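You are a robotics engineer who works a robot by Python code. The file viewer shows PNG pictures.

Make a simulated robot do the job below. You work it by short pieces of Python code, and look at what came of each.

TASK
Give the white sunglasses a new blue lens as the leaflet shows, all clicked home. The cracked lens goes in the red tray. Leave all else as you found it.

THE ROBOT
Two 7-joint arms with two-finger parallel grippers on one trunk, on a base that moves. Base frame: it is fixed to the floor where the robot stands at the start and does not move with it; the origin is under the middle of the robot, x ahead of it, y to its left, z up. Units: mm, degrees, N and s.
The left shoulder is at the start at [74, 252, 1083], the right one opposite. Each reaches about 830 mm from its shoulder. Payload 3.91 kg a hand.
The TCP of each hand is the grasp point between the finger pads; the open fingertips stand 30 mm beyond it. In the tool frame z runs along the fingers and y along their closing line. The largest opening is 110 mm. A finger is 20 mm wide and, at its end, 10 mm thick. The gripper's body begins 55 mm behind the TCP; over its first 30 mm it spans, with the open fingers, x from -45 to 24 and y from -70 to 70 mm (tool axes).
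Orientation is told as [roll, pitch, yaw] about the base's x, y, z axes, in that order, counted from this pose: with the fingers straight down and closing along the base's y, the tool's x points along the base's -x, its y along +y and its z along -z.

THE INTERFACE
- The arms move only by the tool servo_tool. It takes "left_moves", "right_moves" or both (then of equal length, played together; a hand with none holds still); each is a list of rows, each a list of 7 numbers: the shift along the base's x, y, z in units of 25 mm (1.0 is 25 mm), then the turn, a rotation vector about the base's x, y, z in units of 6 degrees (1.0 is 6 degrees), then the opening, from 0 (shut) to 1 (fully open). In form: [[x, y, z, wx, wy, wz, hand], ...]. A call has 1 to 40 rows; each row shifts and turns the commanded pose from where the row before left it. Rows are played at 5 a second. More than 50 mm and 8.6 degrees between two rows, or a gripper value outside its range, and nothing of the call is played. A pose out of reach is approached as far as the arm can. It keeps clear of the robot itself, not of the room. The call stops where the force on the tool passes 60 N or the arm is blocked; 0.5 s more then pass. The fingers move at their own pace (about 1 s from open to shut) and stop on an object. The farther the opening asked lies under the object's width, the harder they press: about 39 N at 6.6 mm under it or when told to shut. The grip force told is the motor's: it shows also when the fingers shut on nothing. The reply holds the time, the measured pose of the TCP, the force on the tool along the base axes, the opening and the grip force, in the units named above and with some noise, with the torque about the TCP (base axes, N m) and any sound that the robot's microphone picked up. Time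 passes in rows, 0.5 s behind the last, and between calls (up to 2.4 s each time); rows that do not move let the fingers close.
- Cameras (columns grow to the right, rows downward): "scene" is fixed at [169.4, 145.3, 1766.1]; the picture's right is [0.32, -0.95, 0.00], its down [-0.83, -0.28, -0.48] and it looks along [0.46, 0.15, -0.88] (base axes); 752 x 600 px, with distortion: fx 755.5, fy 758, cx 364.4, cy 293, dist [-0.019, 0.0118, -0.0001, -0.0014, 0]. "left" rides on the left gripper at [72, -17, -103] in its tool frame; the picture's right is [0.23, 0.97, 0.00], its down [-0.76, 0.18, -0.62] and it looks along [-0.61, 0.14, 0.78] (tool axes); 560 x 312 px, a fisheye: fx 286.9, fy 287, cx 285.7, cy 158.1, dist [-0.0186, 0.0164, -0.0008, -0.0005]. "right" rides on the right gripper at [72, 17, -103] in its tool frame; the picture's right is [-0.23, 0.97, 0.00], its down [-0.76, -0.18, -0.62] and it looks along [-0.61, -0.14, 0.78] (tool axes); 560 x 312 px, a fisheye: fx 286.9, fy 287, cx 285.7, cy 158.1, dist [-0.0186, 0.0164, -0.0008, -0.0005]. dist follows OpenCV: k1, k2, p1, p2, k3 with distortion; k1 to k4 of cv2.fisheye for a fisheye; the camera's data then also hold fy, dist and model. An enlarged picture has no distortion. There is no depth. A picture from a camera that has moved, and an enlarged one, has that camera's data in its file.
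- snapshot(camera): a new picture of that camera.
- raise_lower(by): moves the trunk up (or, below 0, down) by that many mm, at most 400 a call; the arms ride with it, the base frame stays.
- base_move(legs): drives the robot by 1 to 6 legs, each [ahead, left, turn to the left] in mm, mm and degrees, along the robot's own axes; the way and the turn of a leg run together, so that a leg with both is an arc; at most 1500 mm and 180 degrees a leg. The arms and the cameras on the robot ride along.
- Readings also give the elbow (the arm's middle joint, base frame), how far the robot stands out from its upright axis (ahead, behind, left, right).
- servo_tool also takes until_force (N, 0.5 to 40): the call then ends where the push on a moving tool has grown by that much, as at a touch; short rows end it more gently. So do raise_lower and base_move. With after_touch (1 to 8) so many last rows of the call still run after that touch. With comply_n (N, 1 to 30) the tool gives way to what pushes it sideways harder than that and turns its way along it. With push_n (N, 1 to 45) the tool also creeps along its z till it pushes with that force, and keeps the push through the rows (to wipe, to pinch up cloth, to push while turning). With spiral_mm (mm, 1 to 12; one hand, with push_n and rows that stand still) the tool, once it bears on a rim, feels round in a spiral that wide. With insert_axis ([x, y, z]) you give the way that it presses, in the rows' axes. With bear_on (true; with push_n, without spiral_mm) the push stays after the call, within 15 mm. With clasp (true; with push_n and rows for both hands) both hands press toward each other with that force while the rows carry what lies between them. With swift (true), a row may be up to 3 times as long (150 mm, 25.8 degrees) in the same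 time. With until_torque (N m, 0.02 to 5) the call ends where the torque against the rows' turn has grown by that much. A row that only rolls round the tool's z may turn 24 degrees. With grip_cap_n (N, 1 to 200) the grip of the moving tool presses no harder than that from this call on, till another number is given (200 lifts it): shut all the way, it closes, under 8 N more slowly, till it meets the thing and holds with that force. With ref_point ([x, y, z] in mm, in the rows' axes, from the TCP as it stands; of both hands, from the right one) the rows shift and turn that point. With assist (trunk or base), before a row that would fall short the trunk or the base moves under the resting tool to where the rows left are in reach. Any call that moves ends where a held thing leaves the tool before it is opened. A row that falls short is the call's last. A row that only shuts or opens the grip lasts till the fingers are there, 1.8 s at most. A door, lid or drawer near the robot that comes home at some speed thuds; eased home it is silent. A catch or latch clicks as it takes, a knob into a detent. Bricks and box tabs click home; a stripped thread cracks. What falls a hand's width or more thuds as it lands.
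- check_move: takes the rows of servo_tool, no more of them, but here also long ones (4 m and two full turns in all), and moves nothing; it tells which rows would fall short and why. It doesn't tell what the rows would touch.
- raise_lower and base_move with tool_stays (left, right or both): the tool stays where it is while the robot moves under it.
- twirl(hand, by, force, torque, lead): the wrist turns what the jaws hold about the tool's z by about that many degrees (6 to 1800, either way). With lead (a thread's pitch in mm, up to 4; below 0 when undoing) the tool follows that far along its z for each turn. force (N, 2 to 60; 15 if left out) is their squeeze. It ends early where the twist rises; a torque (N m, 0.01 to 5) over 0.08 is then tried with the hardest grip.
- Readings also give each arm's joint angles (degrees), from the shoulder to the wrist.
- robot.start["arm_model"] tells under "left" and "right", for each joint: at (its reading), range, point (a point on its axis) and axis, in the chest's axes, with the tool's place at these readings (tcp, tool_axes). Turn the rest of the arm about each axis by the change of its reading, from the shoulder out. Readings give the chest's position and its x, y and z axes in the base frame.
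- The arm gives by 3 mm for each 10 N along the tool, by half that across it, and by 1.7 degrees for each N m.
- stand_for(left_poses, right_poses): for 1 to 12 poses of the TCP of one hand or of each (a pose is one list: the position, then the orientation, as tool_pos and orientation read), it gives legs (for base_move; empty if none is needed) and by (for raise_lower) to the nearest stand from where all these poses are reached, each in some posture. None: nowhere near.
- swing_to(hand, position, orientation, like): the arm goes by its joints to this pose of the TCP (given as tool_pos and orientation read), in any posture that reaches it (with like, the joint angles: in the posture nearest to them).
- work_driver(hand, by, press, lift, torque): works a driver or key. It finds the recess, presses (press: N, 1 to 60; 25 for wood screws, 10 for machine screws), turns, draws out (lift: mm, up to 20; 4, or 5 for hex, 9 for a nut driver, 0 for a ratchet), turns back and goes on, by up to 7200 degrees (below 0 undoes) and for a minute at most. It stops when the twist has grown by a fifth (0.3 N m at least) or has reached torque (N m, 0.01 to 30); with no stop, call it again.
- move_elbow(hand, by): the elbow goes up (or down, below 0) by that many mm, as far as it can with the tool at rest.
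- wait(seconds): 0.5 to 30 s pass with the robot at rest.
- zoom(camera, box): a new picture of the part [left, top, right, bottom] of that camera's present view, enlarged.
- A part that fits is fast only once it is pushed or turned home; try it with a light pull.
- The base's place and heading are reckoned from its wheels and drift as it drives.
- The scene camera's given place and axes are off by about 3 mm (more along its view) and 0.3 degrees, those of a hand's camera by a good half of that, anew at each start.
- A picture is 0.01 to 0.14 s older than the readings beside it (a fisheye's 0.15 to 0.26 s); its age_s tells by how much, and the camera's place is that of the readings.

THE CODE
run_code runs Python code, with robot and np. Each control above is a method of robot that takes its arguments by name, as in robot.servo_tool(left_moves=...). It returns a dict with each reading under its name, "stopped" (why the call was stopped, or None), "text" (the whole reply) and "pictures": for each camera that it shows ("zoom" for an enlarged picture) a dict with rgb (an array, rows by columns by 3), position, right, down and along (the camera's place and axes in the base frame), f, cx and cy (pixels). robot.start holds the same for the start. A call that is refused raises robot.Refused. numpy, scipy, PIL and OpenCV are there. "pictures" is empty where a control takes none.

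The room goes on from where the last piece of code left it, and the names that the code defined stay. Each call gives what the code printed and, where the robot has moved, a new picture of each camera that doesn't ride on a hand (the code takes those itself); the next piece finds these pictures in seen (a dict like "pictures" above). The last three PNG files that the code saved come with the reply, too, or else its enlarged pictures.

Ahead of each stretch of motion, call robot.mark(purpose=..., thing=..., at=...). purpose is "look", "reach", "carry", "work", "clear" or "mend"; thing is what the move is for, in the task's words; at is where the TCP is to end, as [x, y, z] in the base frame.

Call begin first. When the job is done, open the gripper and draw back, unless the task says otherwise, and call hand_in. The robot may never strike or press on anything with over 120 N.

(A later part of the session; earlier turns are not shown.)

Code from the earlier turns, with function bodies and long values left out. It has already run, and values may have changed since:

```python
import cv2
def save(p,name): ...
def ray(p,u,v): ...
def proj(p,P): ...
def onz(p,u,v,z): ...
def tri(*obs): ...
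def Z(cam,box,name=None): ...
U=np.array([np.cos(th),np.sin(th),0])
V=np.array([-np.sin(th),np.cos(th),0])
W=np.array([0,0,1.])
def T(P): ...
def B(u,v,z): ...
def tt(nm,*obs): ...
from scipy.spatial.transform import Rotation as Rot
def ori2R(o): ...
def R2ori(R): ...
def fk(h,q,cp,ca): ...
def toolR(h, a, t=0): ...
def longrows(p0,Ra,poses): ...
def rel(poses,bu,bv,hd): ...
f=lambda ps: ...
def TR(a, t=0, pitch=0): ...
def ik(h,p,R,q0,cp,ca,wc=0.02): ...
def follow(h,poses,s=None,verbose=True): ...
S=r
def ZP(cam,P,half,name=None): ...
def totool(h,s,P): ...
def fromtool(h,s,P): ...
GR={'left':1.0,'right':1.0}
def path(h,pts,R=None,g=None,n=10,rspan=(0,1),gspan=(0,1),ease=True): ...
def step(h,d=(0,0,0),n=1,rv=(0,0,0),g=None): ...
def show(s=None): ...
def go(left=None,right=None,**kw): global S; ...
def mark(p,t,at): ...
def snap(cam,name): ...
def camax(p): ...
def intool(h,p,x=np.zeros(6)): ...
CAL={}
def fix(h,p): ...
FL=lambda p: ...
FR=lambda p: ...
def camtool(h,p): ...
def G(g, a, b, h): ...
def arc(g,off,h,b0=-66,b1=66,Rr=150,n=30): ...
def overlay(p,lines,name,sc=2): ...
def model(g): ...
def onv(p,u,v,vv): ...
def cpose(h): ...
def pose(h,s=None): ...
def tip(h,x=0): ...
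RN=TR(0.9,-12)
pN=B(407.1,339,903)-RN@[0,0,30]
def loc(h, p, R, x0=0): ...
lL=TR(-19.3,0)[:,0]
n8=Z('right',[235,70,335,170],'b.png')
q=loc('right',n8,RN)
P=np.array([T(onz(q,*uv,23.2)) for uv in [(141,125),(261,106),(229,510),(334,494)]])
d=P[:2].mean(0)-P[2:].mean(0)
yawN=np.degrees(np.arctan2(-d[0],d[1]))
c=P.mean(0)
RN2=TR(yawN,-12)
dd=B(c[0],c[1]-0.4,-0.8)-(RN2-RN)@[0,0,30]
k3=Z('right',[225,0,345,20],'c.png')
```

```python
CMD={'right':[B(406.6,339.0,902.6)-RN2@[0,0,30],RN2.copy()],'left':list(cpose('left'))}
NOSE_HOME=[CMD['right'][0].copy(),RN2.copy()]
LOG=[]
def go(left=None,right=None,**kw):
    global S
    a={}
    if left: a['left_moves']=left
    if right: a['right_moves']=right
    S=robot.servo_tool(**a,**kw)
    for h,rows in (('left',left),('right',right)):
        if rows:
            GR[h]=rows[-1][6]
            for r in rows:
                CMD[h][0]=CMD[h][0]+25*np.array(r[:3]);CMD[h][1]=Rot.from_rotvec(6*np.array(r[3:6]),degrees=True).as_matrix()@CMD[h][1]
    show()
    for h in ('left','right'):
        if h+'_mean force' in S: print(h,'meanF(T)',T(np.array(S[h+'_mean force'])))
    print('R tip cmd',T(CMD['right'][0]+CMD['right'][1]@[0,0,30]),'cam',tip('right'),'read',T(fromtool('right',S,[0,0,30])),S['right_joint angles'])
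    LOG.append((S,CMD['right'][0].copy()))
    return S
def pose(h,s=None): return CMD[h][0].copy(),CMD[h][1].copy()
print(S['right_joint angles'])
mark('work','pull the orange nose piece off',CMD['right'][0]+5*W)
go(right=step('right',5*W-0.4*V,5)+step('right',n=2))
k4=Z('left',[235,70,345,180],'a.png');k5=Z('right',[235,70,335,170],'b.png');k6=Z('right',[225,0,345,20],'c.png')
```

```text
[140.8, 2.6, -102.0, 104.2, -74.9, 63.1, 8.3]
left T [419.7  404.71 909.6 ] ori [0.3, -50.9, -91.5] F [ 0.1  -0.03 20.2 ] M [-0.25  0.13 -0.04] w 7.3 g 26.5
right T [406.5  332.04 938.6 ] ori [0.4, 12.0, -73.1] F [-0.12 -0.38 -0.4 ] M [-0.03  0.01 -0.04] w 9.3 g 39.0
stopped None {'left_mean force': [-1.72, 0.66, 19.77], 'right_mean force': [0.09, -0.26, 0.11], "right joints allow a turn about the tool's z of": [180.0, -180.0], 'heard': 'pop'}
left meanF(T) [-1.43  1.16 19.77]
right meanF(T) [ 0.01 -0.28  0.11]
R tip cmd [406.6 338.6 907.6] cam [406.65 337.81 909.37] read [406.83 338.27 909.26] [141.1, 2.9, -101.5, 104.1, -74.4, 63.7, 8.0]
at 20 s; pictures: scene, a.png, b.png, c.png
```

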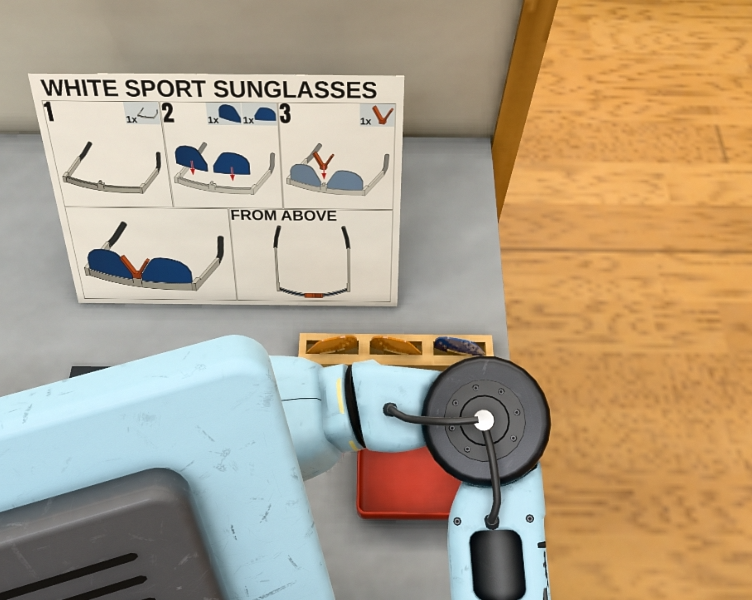

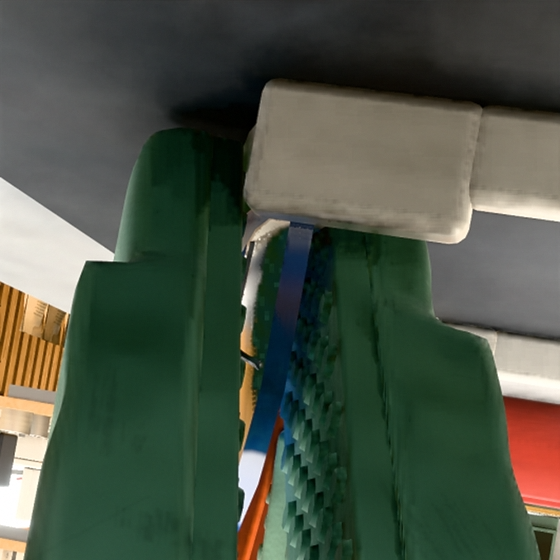

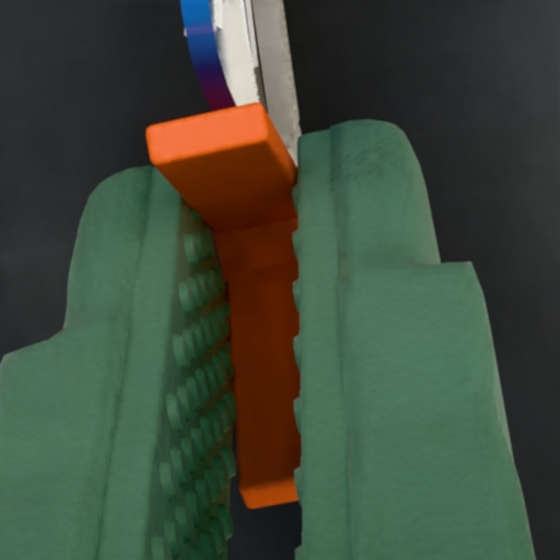

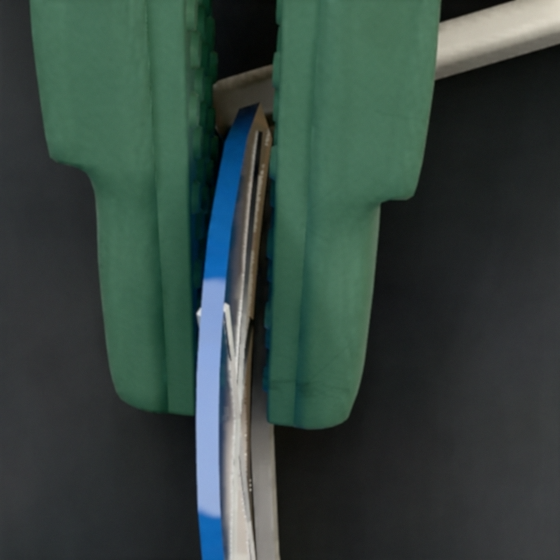

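```python
def tcp(u,v,z,R): return B(u,v,z)-R@[0,0,30]
pset=tcp(402,230,888.8,RN2)
mark('carry','orange nose piece',pset)
rows=path('right',[tcp(406.6,338.6,938,RN2),tcp(406,320,953,RN2),tcp(403,252,951,RN2),tcp(402,230,925,RN2),tcp(402,230,892.8,RN2)],n=18)+step('right',-4*W,3)+step('right',n=2)
go(right=rows)
k7=Z('right',[235,70,335,170],'a.png');pr=snap('right','b.png');k8=Z('right',[225,0,345,20],'c.png')
```

```text
left T [419.77 404.59 909.5 ] ori [0.4, -51.0, -91.7] F [-0.77  1.2  19.  ] M [-0.31  0.18 -0.03] w 7.3 g 26.0
right T [402.07 223.6  920.4 ] ori [0.4, 12.0, -73.1] F [-0.35  0.22 -0.4 ] M [-0.02  0.01  0.  ] w 9.3 g 39.1
stopped None {'left_mean force': [-1.01, 0.56, 19.78], 'right_mean force': [0.34, 0.26, 0.18], "right joints allow a turn about the tool's z of": [180.0, -180.0]}
left meanF(T) [-0.79  0.84 19.78]
right meanF(T) [0.4  0.14 0.18]
R tip cmd [402.  230.  888.8] cam [401.98 229.35 891.24] read [402.4  229.83 891.06] [140.4, 21.3, -104.9, 120.9, -79.6, 62.5, 6.6]
at 25 s; pictures: scene, a.png, b.png, c.png
```

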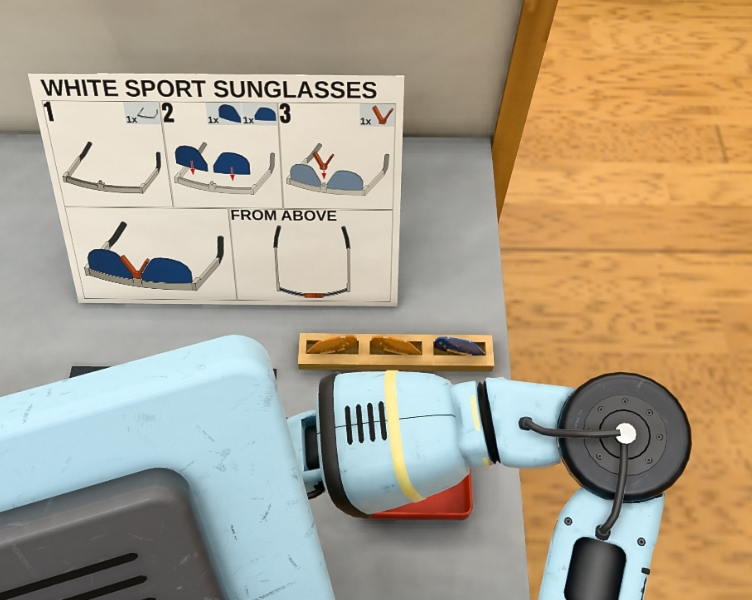

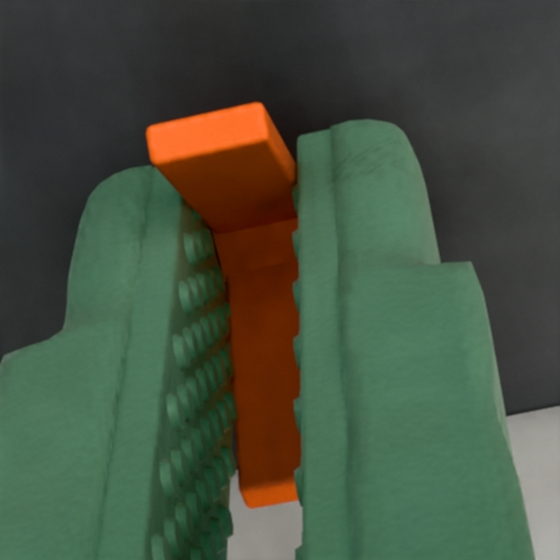

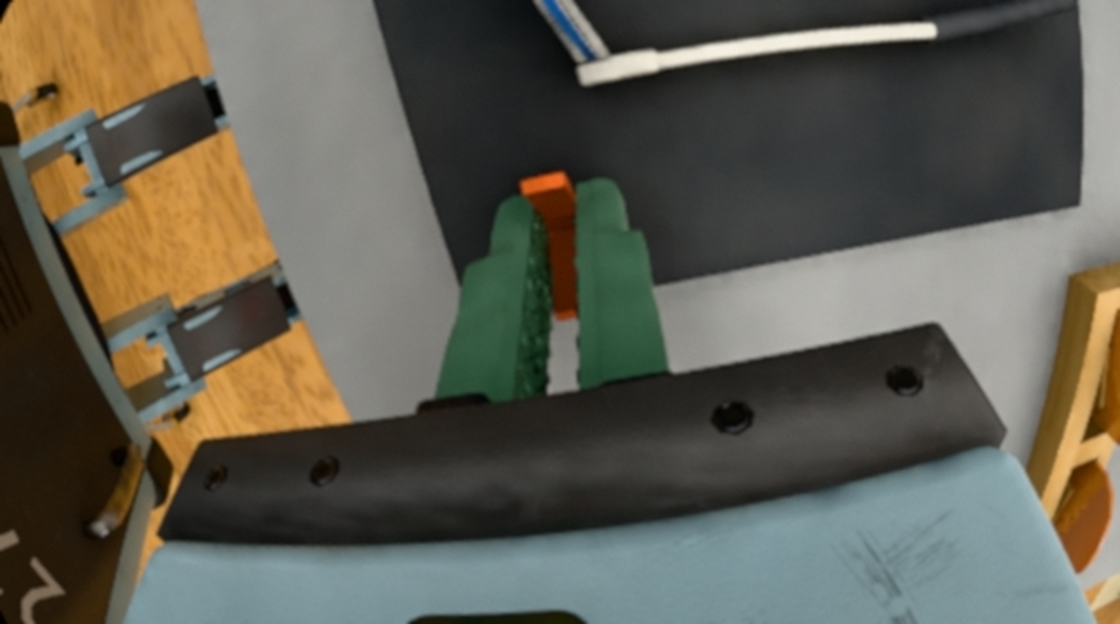

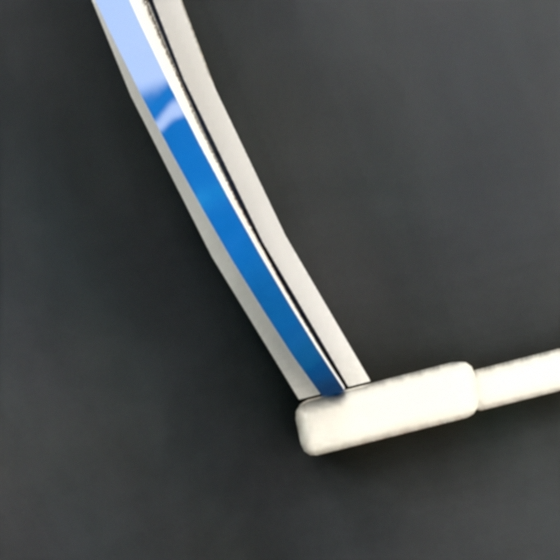

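```python
for i in range(3):
    go(right=step('right',-1.1*W,1)+step('right',n=2))
    if S['right_mean force'][2]>0.8: break
k7=Z('right',[235,70,335,170],'a.png')
```

```text
left T [419.77 404.59 909.5 ] ori [0.3, -51.1, -91.6] F [-0.89  0.18 19.9 ] M [-0.27  0.13 -0.06] w 7.3 g 26.3
right T [401.78 224.32 918.5 ] ori [0.4, 11.9, -73.1] F [ 0.15  1.11 -0.5 ] M [ 0.01 -0.03 -0.02] w 9.3 g 39.6
stopped None {'left_mean force': [-1.33, 0.24, 19.44], 'right_mean force': [-0.28, -0.09, 0.11], "right joints allow a turn about the tool's z of": [180.0, -180.0]}
left meanF(T) [-1.19  0.64 19.44]
right meanF(T) [-0.29  0.    0.11]
R tip cmd [402.  230.  887.7] cam [401.22 229.09 890.84] read [402.11 230.5  889.15] [140.4, 21.3, -105.0, 121.1, -79.7, 62.5, 6.8]
left T [419.67 404.62 909.5 ] ori [0.4, -50.9, -91.6] F [-0.73  0.66 20.1 ] M [-0.26  0.19 -0.03] w 7.3 g 26.2
right T [401.85 224.2  918.3 ] ori [0.3, 12.1, -73.1] F [ 0.83 -0.69  2.6 ] M [-0.03  0.02  0.01] w 9.3 g 39.2
stopped None {'left_mean force': [-0.41, 0.13, 19.13], 'right_mean force': [-0.47, -0.57, 3.25], "right joints allow a turn about the tool's z of": [180.0, -180.0]}
left meanF(T) [-0.35  0.25 19.13]
right meanF(T) [-0.62 -0.4   3.25]
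R tip cmd [402.  230.  886.6] cam [401.31 229.1  890.66] read [402.13 230.48 888.97] [140.3, 21.4, -105.0, 121.1, -79.8, 62.4, 6.7]
at 26 s; pictures: scene, a.png
```

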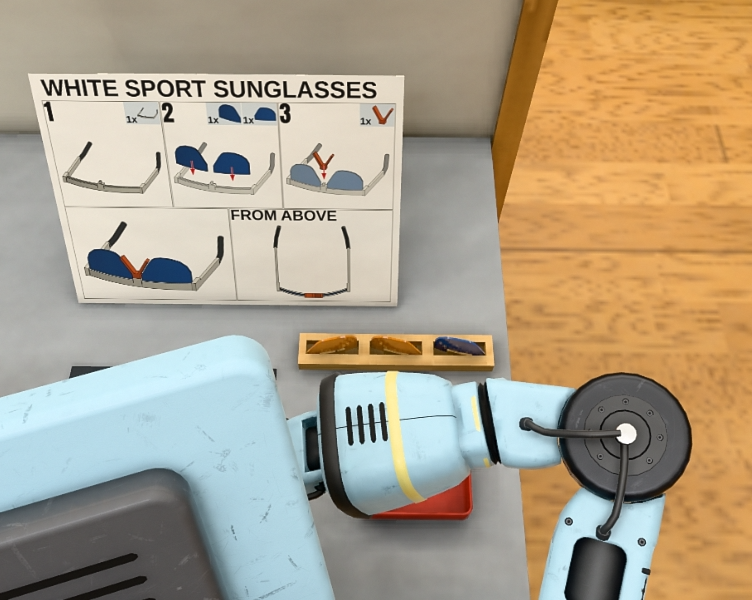

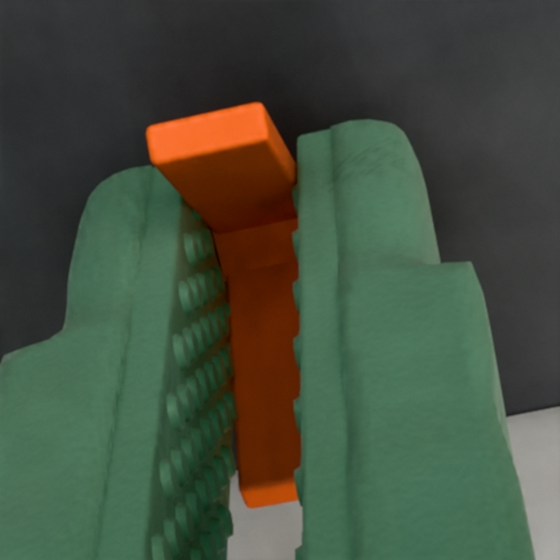

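```python
mark('clear','orange nose piece',tcp(402,230,887.6,RN2))
go(right=step('right',0.9*W,1,g=8/110)+step('right',n=1,g=14/110)+step('right',n=2,g=21/110))
NOSE_SET=pose('right')
k9=Z('right',[235,70,335,170],'a.png')
RC=TR(-15.7,-12)
ph=tcp(412.5,377.3,938,RC)
mark('reach','cracked lens',ph)
go(right=path('right',[tcp(402,230,925,RN2),tcp(403,250,948,RN2),tcp(410,350,950,RC),ph],RC,n=16,rspan=(0.25,1)))
c1=Z('right',[235,70,335,170],'b.png');pr=snap('right','c.png')
```

```text
left T [419.77 404.59 909.5 ] ori [0.4, -50.9, -91.6] F [-0.92  0.72 19.7 ] M [-0.28  0.17 -0.02] w 7.3 g 26.3
right T [401.88 223.97 919.1 ] ori [0.4, 12.3, -73.1] F [-0.5  -0.26 -0.1 ] M [ 0.01  0.03 -0.02] w 20.8 g 0.0
stopped None {'left_mean force': [-1.05, 0.59, 19.69], 'right_mean force': [-0.02, -0.02, 0.17], "right joints allow a turn about the tool's z of": [180.0, -180.0]}
left meanF(T) [-0.82  0.89 19.69]
right meanF(T) [-0.03 -0.01  0.17]
R tip cmd [402.  230.  887.5] cam [401.32 228.95 889.31] read [402.21 230.36 889.79] [140.3, 21.4, -105.0, 121.3, -80.0, 62.3, 7.0]
left T [419.77 404.59 909.4 ] ori [0.3, -50.9, -91.6] F [-0.93  1.67 19.3 ] M [-0.29  0.12 -0.04] w 7.3 g 26.2
right T [410.6  370.87 969.7 ] ori [0.2, 11.9, -87.3] F [-0.54 -0.04  1.1 ] M [ 0.    0.   -0.01] w 20.8 g 0.1
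stopped None {"right joints allow a turn about the tool's z of": [150.0, -190.0]}
R tip cmd [412.5 377.3 938. ] cam [411.82 376.59 940.28] read [412.33 376.81 940.34] [145.0, -3.7, -99.8, 96.5, -71.3, 65.8, 21.5]
at 31 s; pictures: scene, a.png, b.png, c.png
```

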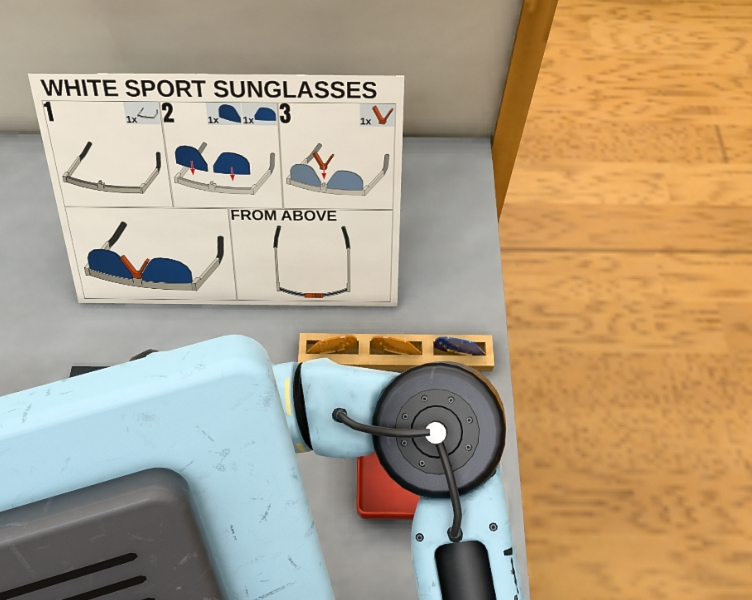

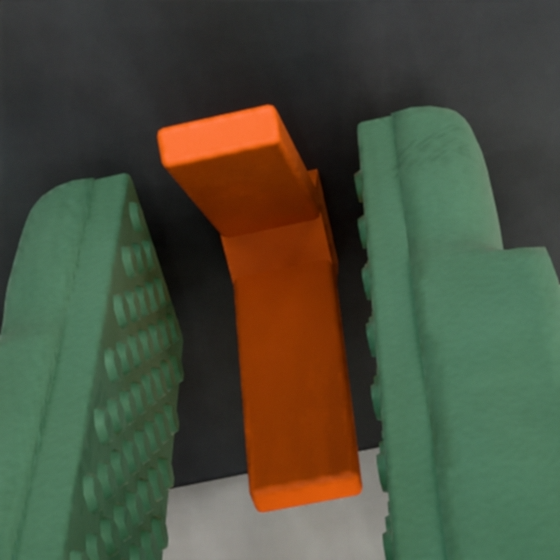

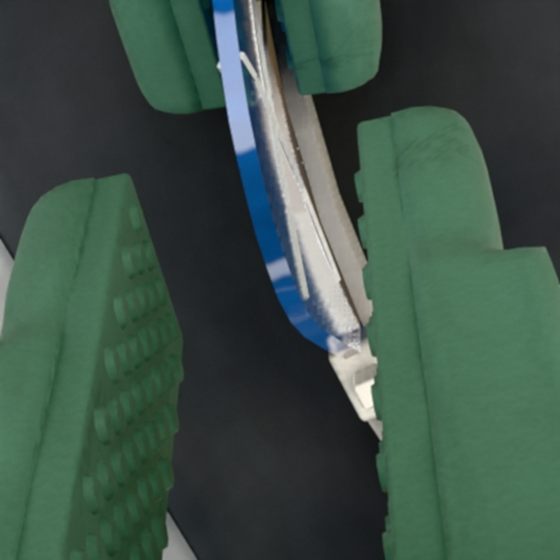

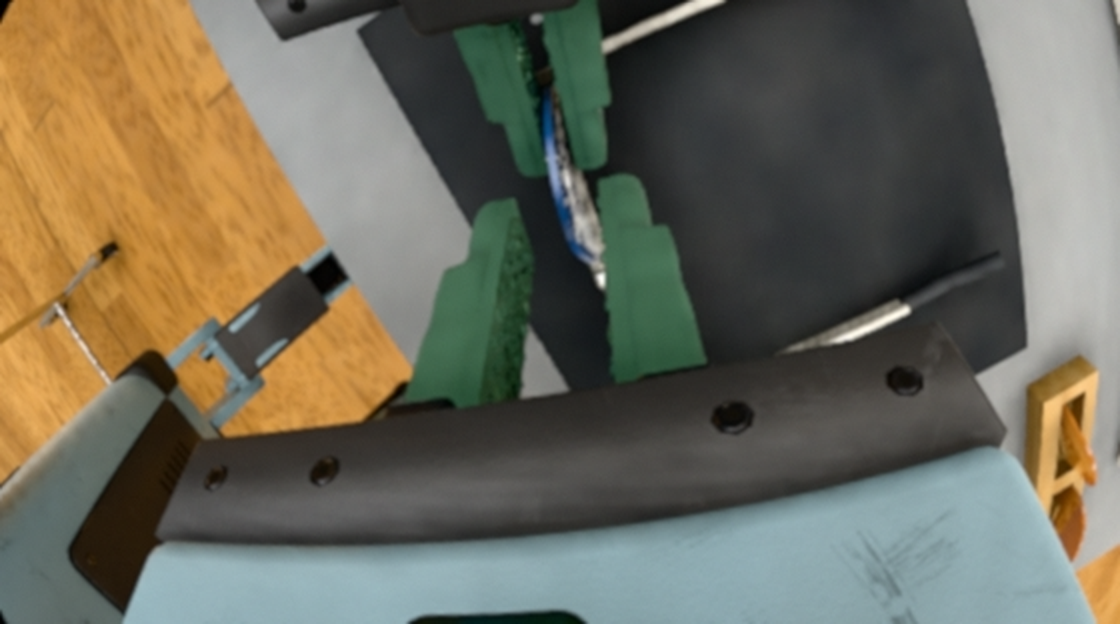

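```python
def cc(p,ps=None):
    pt,R=ps or CMD['right']
    q=intool('right',p,CAL['right']); q['position']=pt+R@q['position']
    for k in ('right','down','along'): q[k]=R@q[k]
    return q
PROF=np.array([(0,0),(0,12.7),(13.5,37),(18,39.7),(25,41),(36.5,40),(48,35.7),(58.5,29),(63,21),(63,0),(0,0)],float)
PD=np.concatenate([np.linspace(PROF[i],PROF[i+1],8,endpoint=False) for i in range(len(PROF)-1)]+[PROF[-1:]])
def lenspts(L,off,pd=PD,Rr=150):
    # L=(u,v,z of bottom middle, yaw)
    t=(pd[:,0]-31.5)/Rr
    return np.array([G(L,Rr-(Rr-off)*np.cos(a),(Rr-off)*np.sin(a),h) for a,h in zip(t,pd[:,1])])
def lensmodel(L): return [(lenspts(L,-1.05),(255,0,0)),(lenspts(L,1.05),(0,255,0))]
c2=cc(Z('right',[225,30,345,150])); c1c=cc(c1)
L0=(412.15,376.3,887,-15.7)
overlay(c2,lensmodel(L0),'a.png')
overlay(cc(k3,NOSE_HOME),lensmodel(L0),'b.png')
c3=Z('left',[235,70,345,200],'c.png')
```

```text
at 31 s; pictures: a.png, b.png, c.png
```

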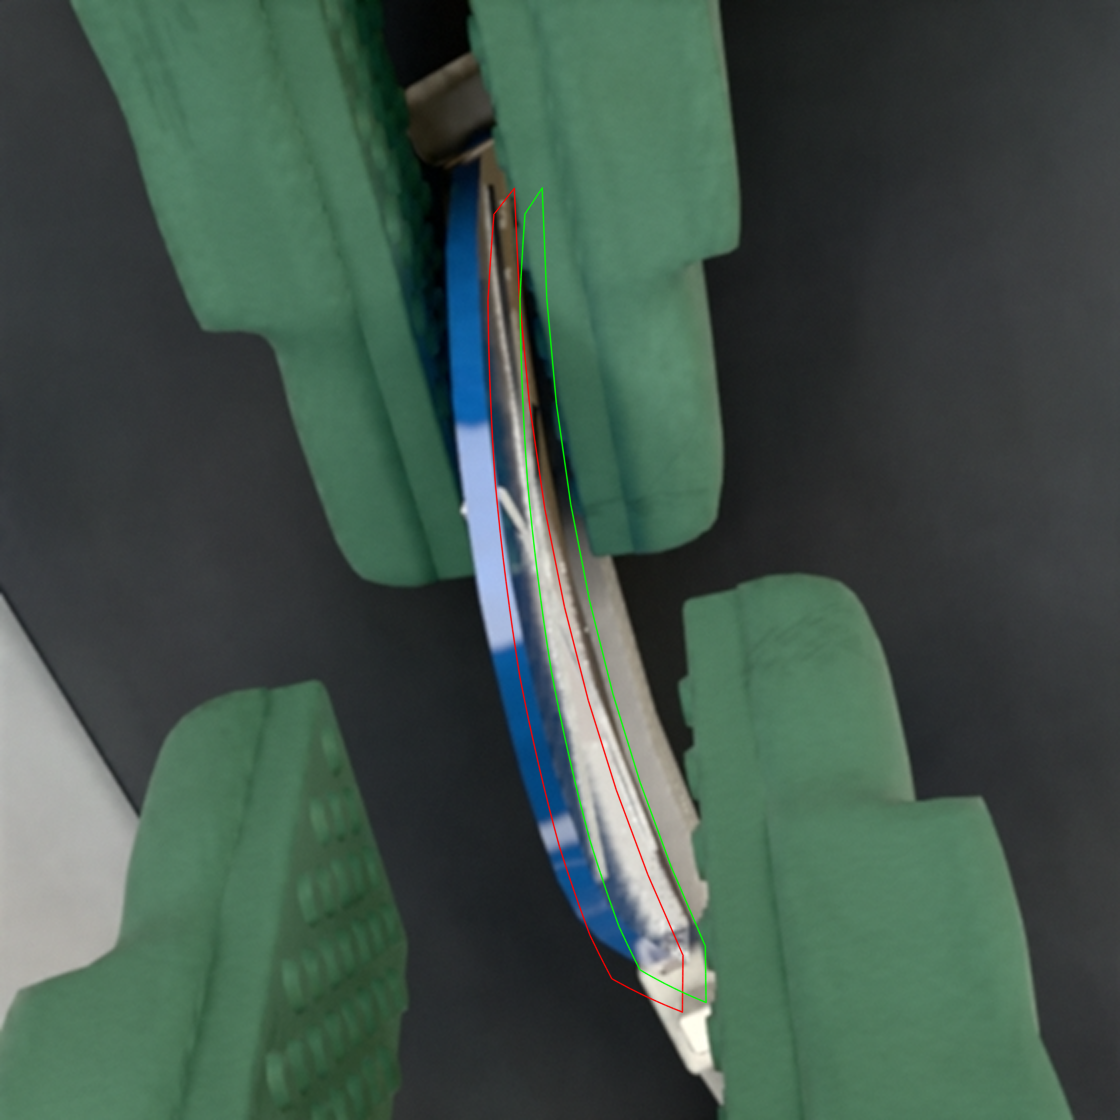

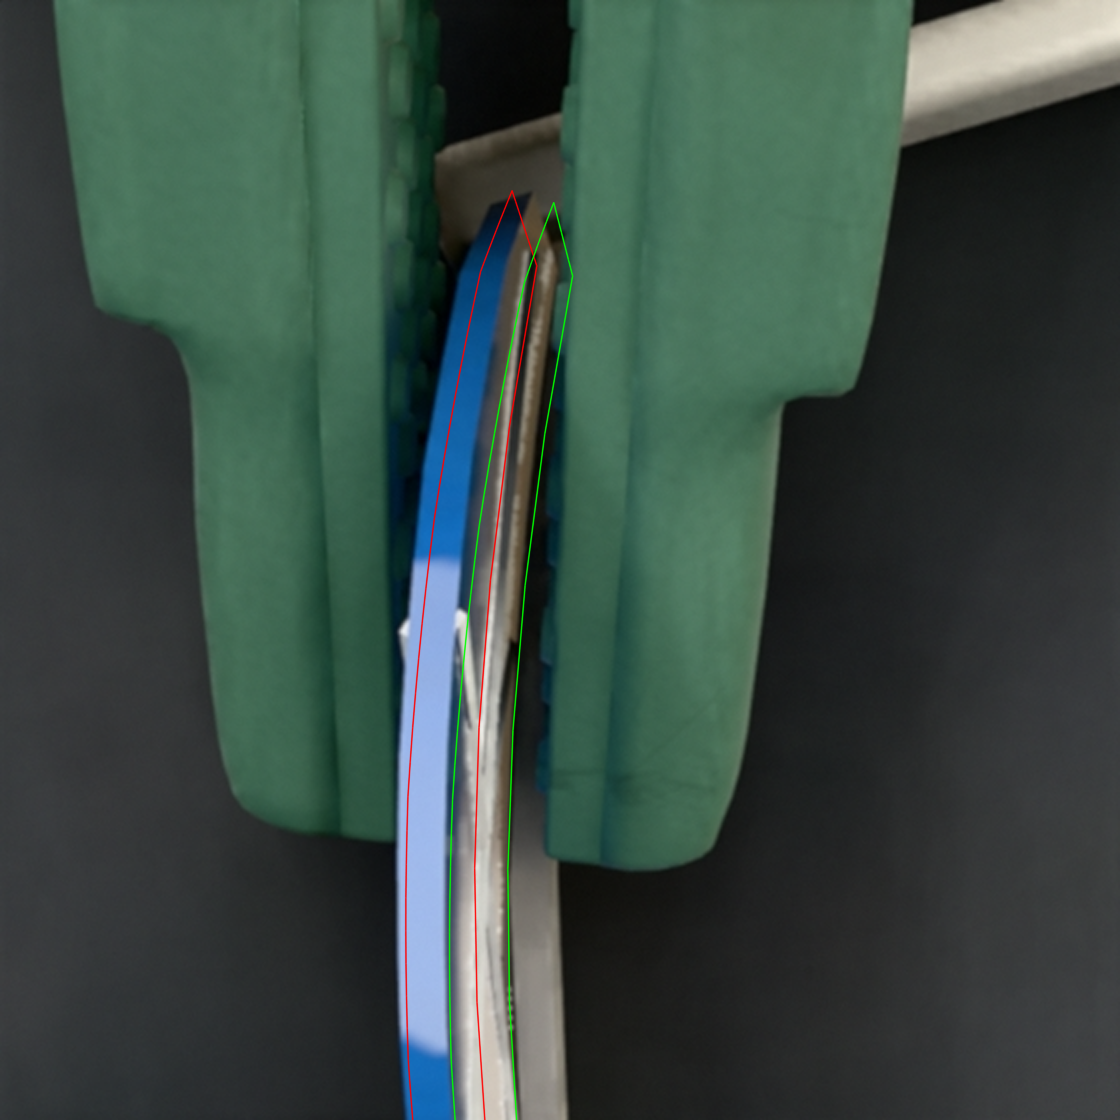

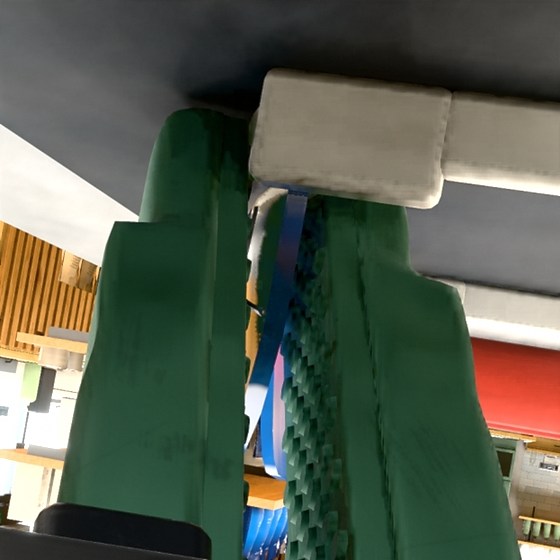

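```python
print('L rear finger corner c1',T(onz(c1c,301,94,898)),'c2',T(onz(c2,296,277,898)),'k3',T(onz(cc(k3,NOSE_HOME),273,428,898)))
S=robot.wait(seconds=0.5);show();print(tip('right'))
c4=cc(Z('right',[225,30,345,150]))
overlay(c4,lensmodel(L0),'a.png')
print(T(fromtool('left',S,[-10,3.6,30])))
print(cv2.phaseCorrelate(cv2.cvtColor(c2['rgb'][:280],cv2.COLOR_RGB2GRAY).astype(float),cv2.cvtColor(c4['rgb'][:280],cv2.COLOR_RGB2GRAY).astype(float)))
print(R2ori(CMD['right'][1]))
```

```text
L rear finger corner c1 [416.74 381.01 898.  ] c2 [416.64 381.07 898.  ] k3 [416.43 376.42 898.  ]
left T [419.77 404.59 909.4 ] ori [0.5, -51.0, -91.5] F [-0.86  0.59 19.9 ] M [-0.3   0.15  0.  ] w 7.3 g 26.9
right T [410.19 370.9  970.  ] ori [0.2, 12.0, -87.2] F [-0.37 -0.83  0.2 ] M [ 0.05 -0.02 -0.01] w 20.8 g 0.0
stopped None {'left_mean force': [-0.57, 0.48, 19.16], 'right_mean force': [-0.01, 0.01, -0.17]}
[412.91 375.47 940.08]
[413.53 375.41 898.31]
((-0.5984292513842888, 0.16609251118043744), 0.07167186881089932)
[  0.   12.  -87.7]
at 31 s; pictures: scene, a.png
```

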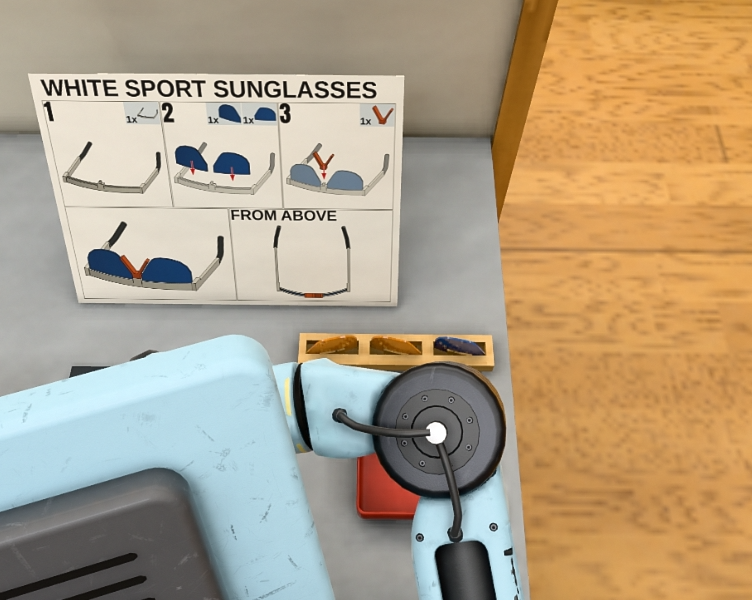

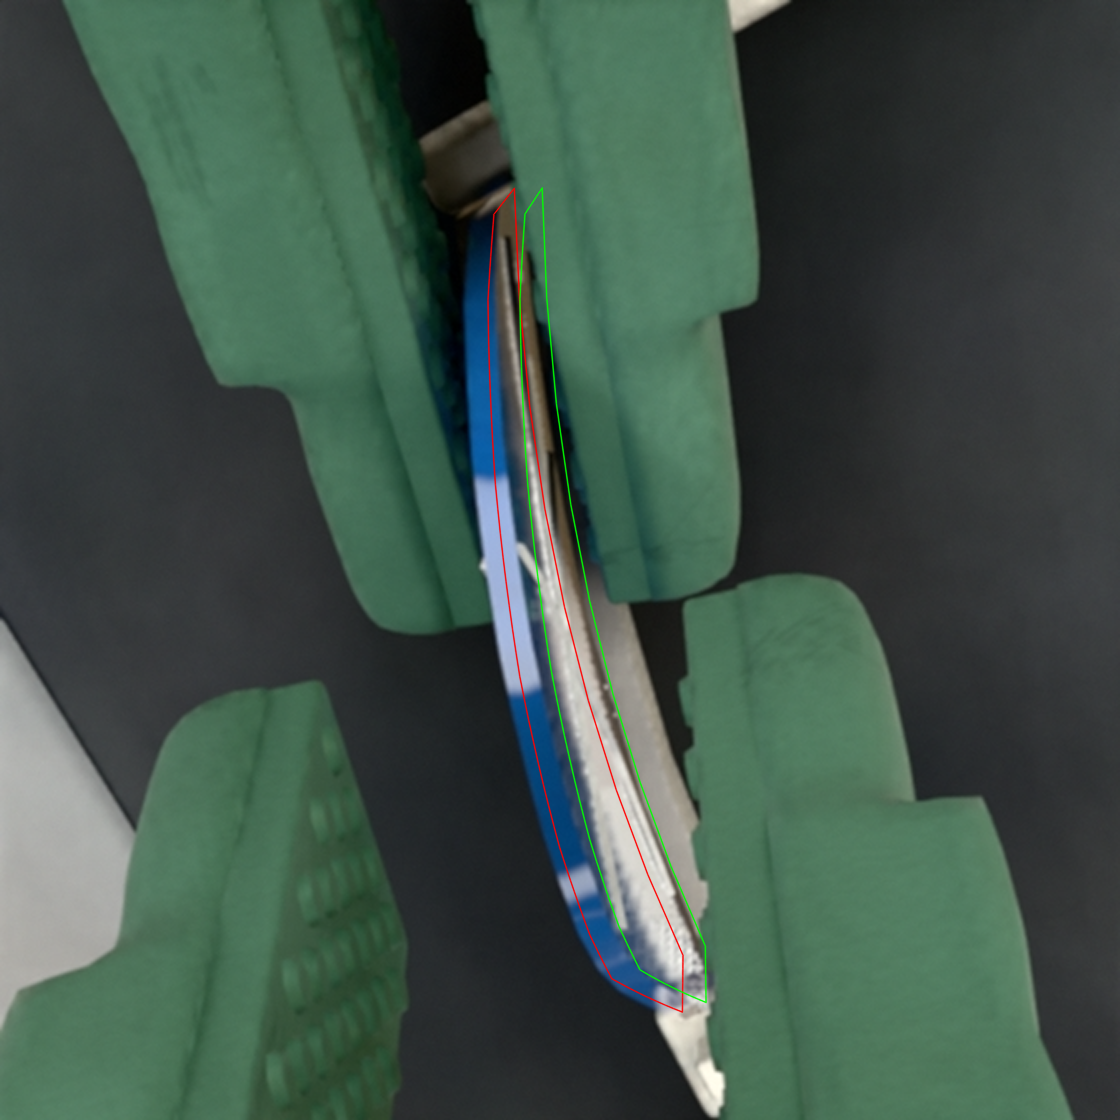

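```python
RC=TR(-14.6,-12); nC=RC[:,1]; lC=TR(-14.6,0)[:,0]
pg=tcp(412.5,377.3,910.5,RC)-0.7*nC
mark('reach','cracked lens',pg)
go(right=path('right',[pg],RC,g=14/110,n=7)+step('right',n=2))
c5=cc(Z('right',[225,30,345,150]))
L0=(411.45,376.3,887,-14.6)
def lensmodel(L): return [(lenspts(L,-1.2),(255,0,0)),(lenspts(L,1.2),(0,255,0))]
overlay(c5,lensmodel(L0),'a.png');c6=Z('left',[235,70,345,200],'b.png');c7=cc(Z('right',[225,80,345,200]));overlay(c7,lensmodel(L0),'c.png')
```

```text
left T [419.77 404.59 909.4 ] ori [0.5, -51.0, -91.5] F [-0.7   0.75 19.2 ] M [-0.27  0.17 -0.01] w 7.3 g 26.1
right T [409.05 371.27 942.7 ] ori [0.3, 12.2, -86.3] F [-0.22 -0.35 -0.2 ] M [-0.01  0.    0.04] w 20.8 g 0.0
stopped None {'left_mean force': [-0.72, 0.1, 19.3], 'right_mean force': [0.3, 0.11, 0.05], "right joints allow a turn about the tool's z of": [160.0, -190.0]}
left meanF(T) [-0.65  0.32 19.3 ]
right meanF(T) [0.32 0.01 0.05]
R tip cmd [411.82 377.48 910.5 ] cam [411.17 377.72 913.68] read [410.77 377.37 913.38] [142.8, -4.3, -102.1, 97.7, -74.4, 63.2, 22.1]
at 33 s; pictures: scene, a.png, b.png, c.png
```

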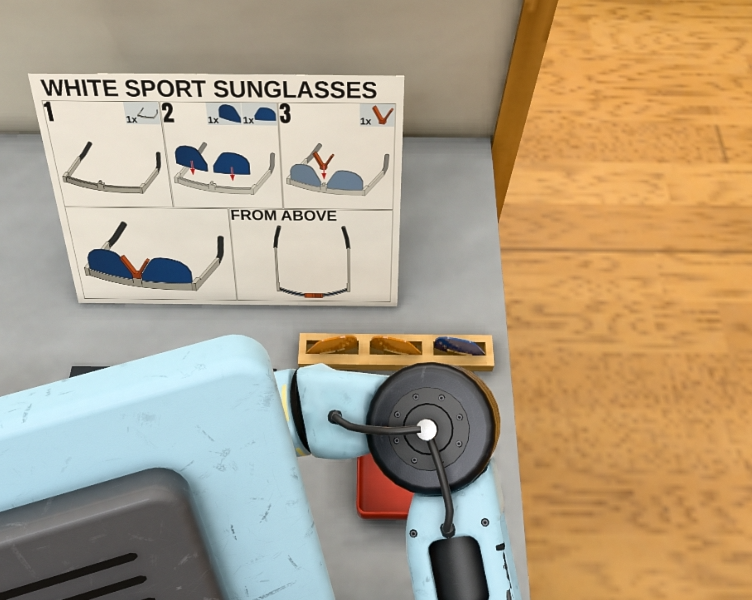

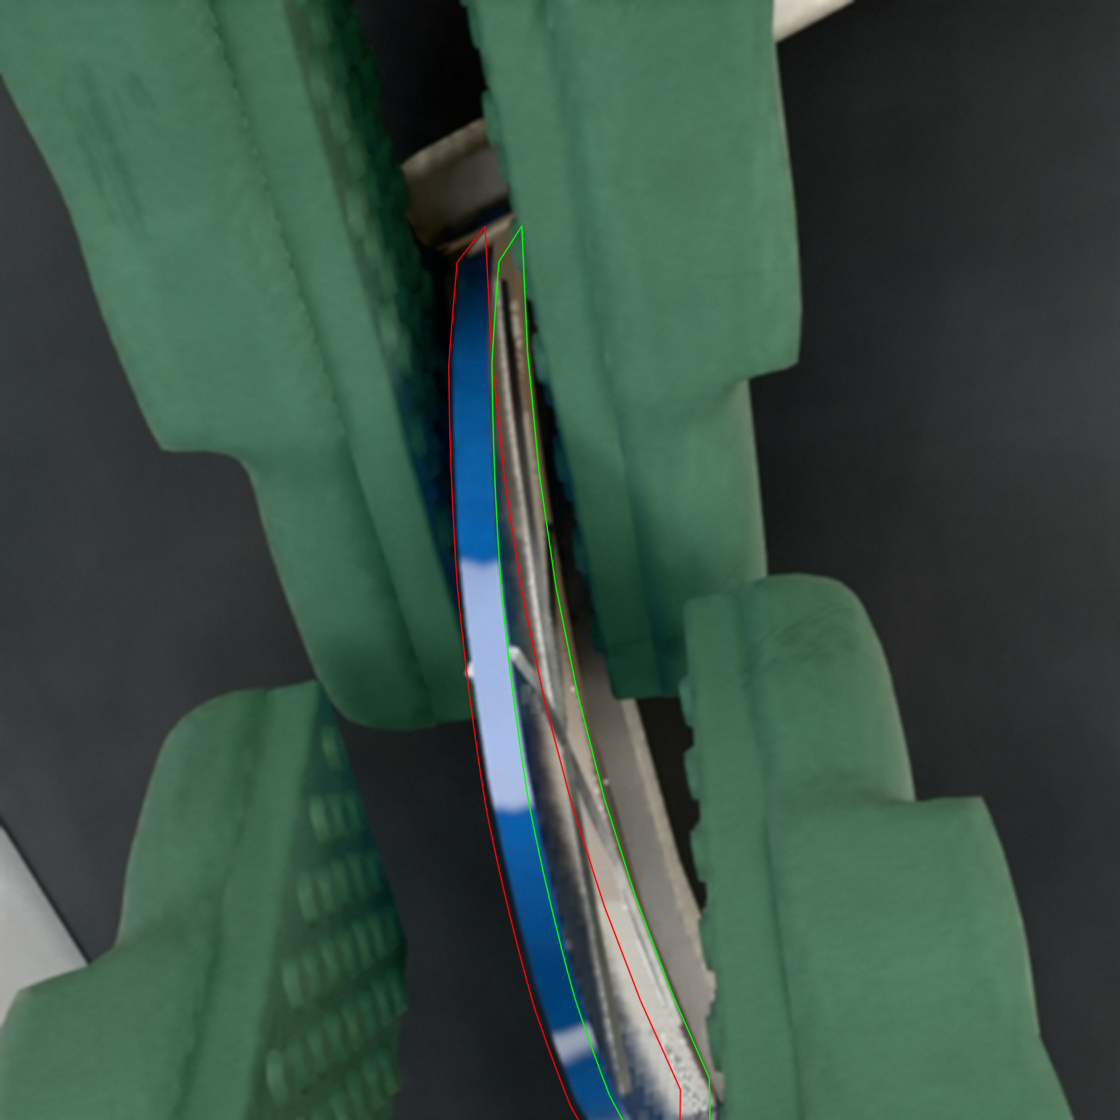

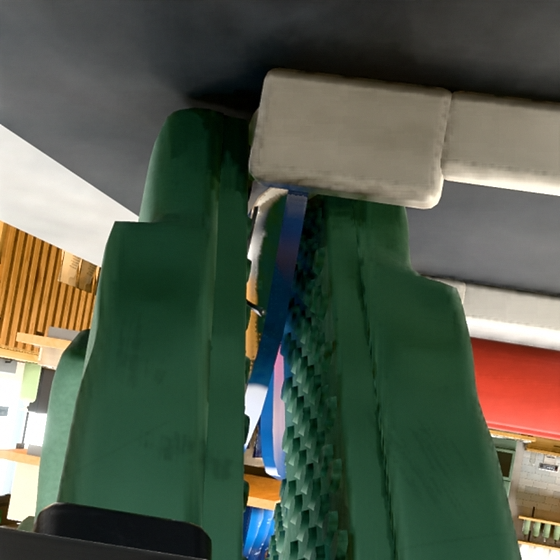

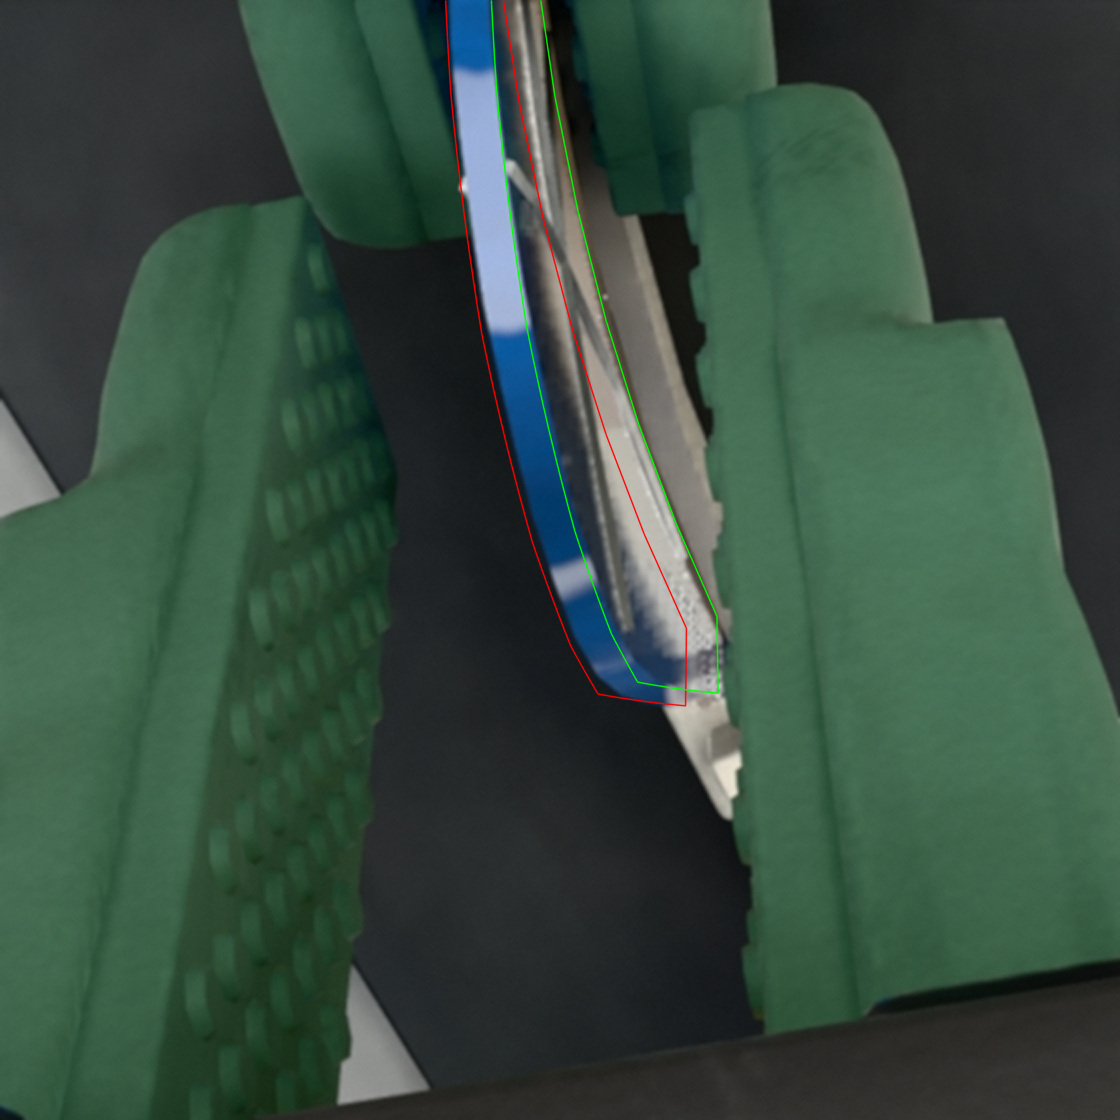

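```python
OPEN_REF=(c5,c7,pose('right'))
go(right=step('right',0.3*nC,1,g=10/110)+step('right',n=6,g=0))
LENS_HOME=pose('right')
d1=cc(Z('right',[225,30,345,150],'a.png'));d2=Z('left',[235,70,345,200],'b.png');d3=cc(Z('right',[225,80,345,200],'c.png'))
d4=cc(Z('right',[250,35,310,95]));d5=cc(Z('right',[255,105,315,165]));d6=Z('left',[265,105,315,180])
```

```text
left T [419.74 404.49 909.4 ] ori [0.5, -51.0, -91.5] F [-0.92  0.72 19.1 ] M [-0.25  0.19 -0.03] w 7.3 g 26.2
right T [409.49 371.02 943.1 ] ori [0.3, 12.3, -86.2] F [0.18 1.2  2.6 ] M [0.02 0.02 0.04] w 1.4 g 38.5
stopped None {'left_mean force': [-0.38, 0.1, 19.41], 'right_mean force': [-0.21, 0.7, 2.08], "right joints allow a turn about the tool's z of": [160.0, -190.0]}
left meanF(T) [-0.33  0.21 19.41]
right meanF(T) [0.02 0.73 2.08]
R tip cmd [412.11 377.4  910.5 ] cam [410.96 375.35 912.86] read [411.21 377.18 913.79] [143.4, -4.3, -102.4, 97.7, -73.9, 62.7, 21.9]
at 35 s; pictures: scene, a.png, b.png, c.png
```

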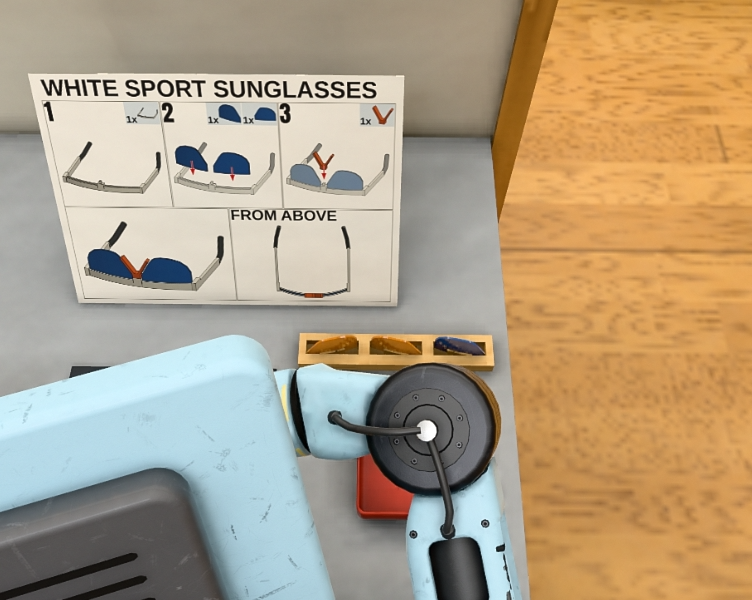

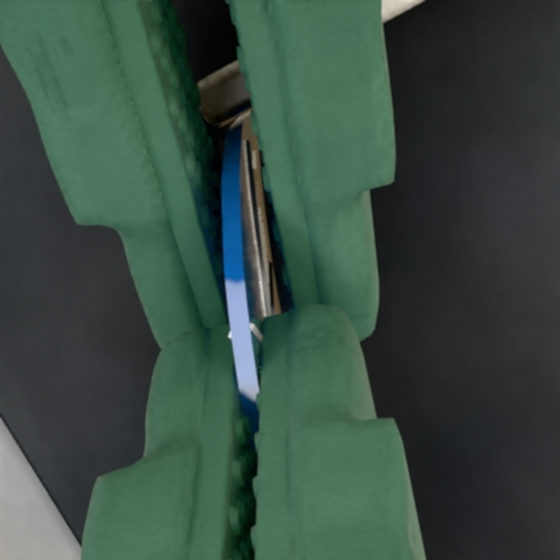

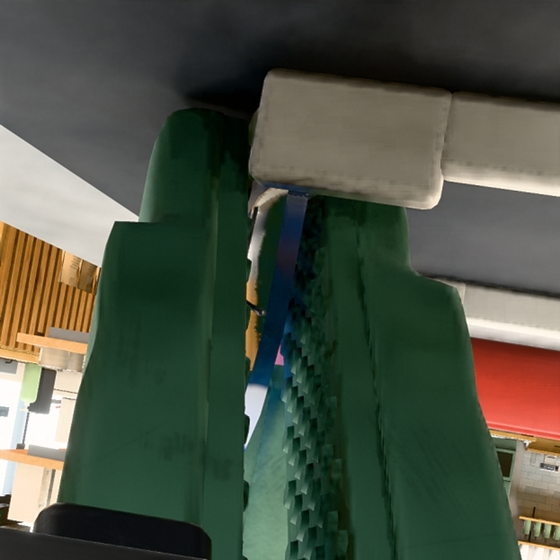

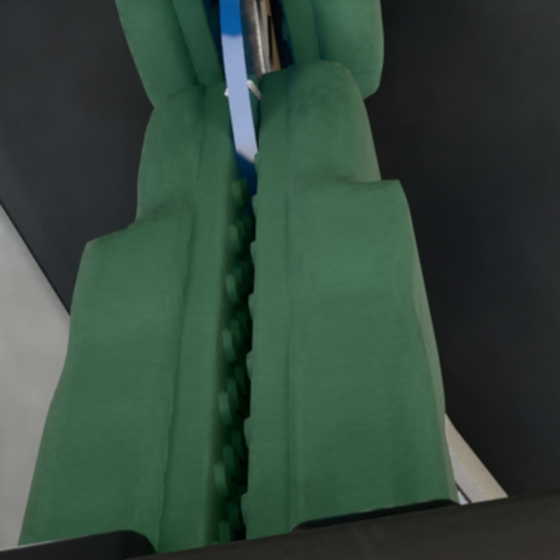

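```python
mark('work','pull the cracked lens out',CMD['right'][0]+8*W)
go(right=step('right',8*W,6)+step('right',n=2))
LENS_UP8=pose('right')
e1=cc(Z('right',[225,30,345,150],'a.png'));e2=Z('left',[235,70,345,200],'b.png');e4=cc(Z('right',[250,35,310,95],'c.png'));e6=Z('left',[265,105,315,180])
```

```text
left T [419.83 404.46 909.3 ] ori [0.5, -51.0, -91.5] F [-0.1   0.35 19.2 ] M [-0.27  0.17  0.  ] w 7.3 g 26.5
right T [411.67 371.26 951.6 ] ori [0.4, 12.3, -86.3] F [-0.79 -0.16 -0.7 ] M [ 0.    0.   -0.03] w 1.4 g 39.2
stopped None {'left_mean force': [-0.59, 0.11, 18.73], 'right_mean force': [0.24, 0.06, 0.22], "right joints allow a turn about the tool's z of": [160.0, -190.0], 'heard': 'pop'}
left meanF(T) [-0.53  0.29 18.73]
right meanF(T) [ 0.25 -0.02  0.22]
R tip cmd [412.11 377.4  918.5 ] cam [412.6  376.62 921.67] read [413.45 377.4  922.29] [143.9, -4.1, -101.7, 97.3, -73.2, 63.6, 21.5]
at 37 s; pictures: scene, a.png, b.png, c.png
```

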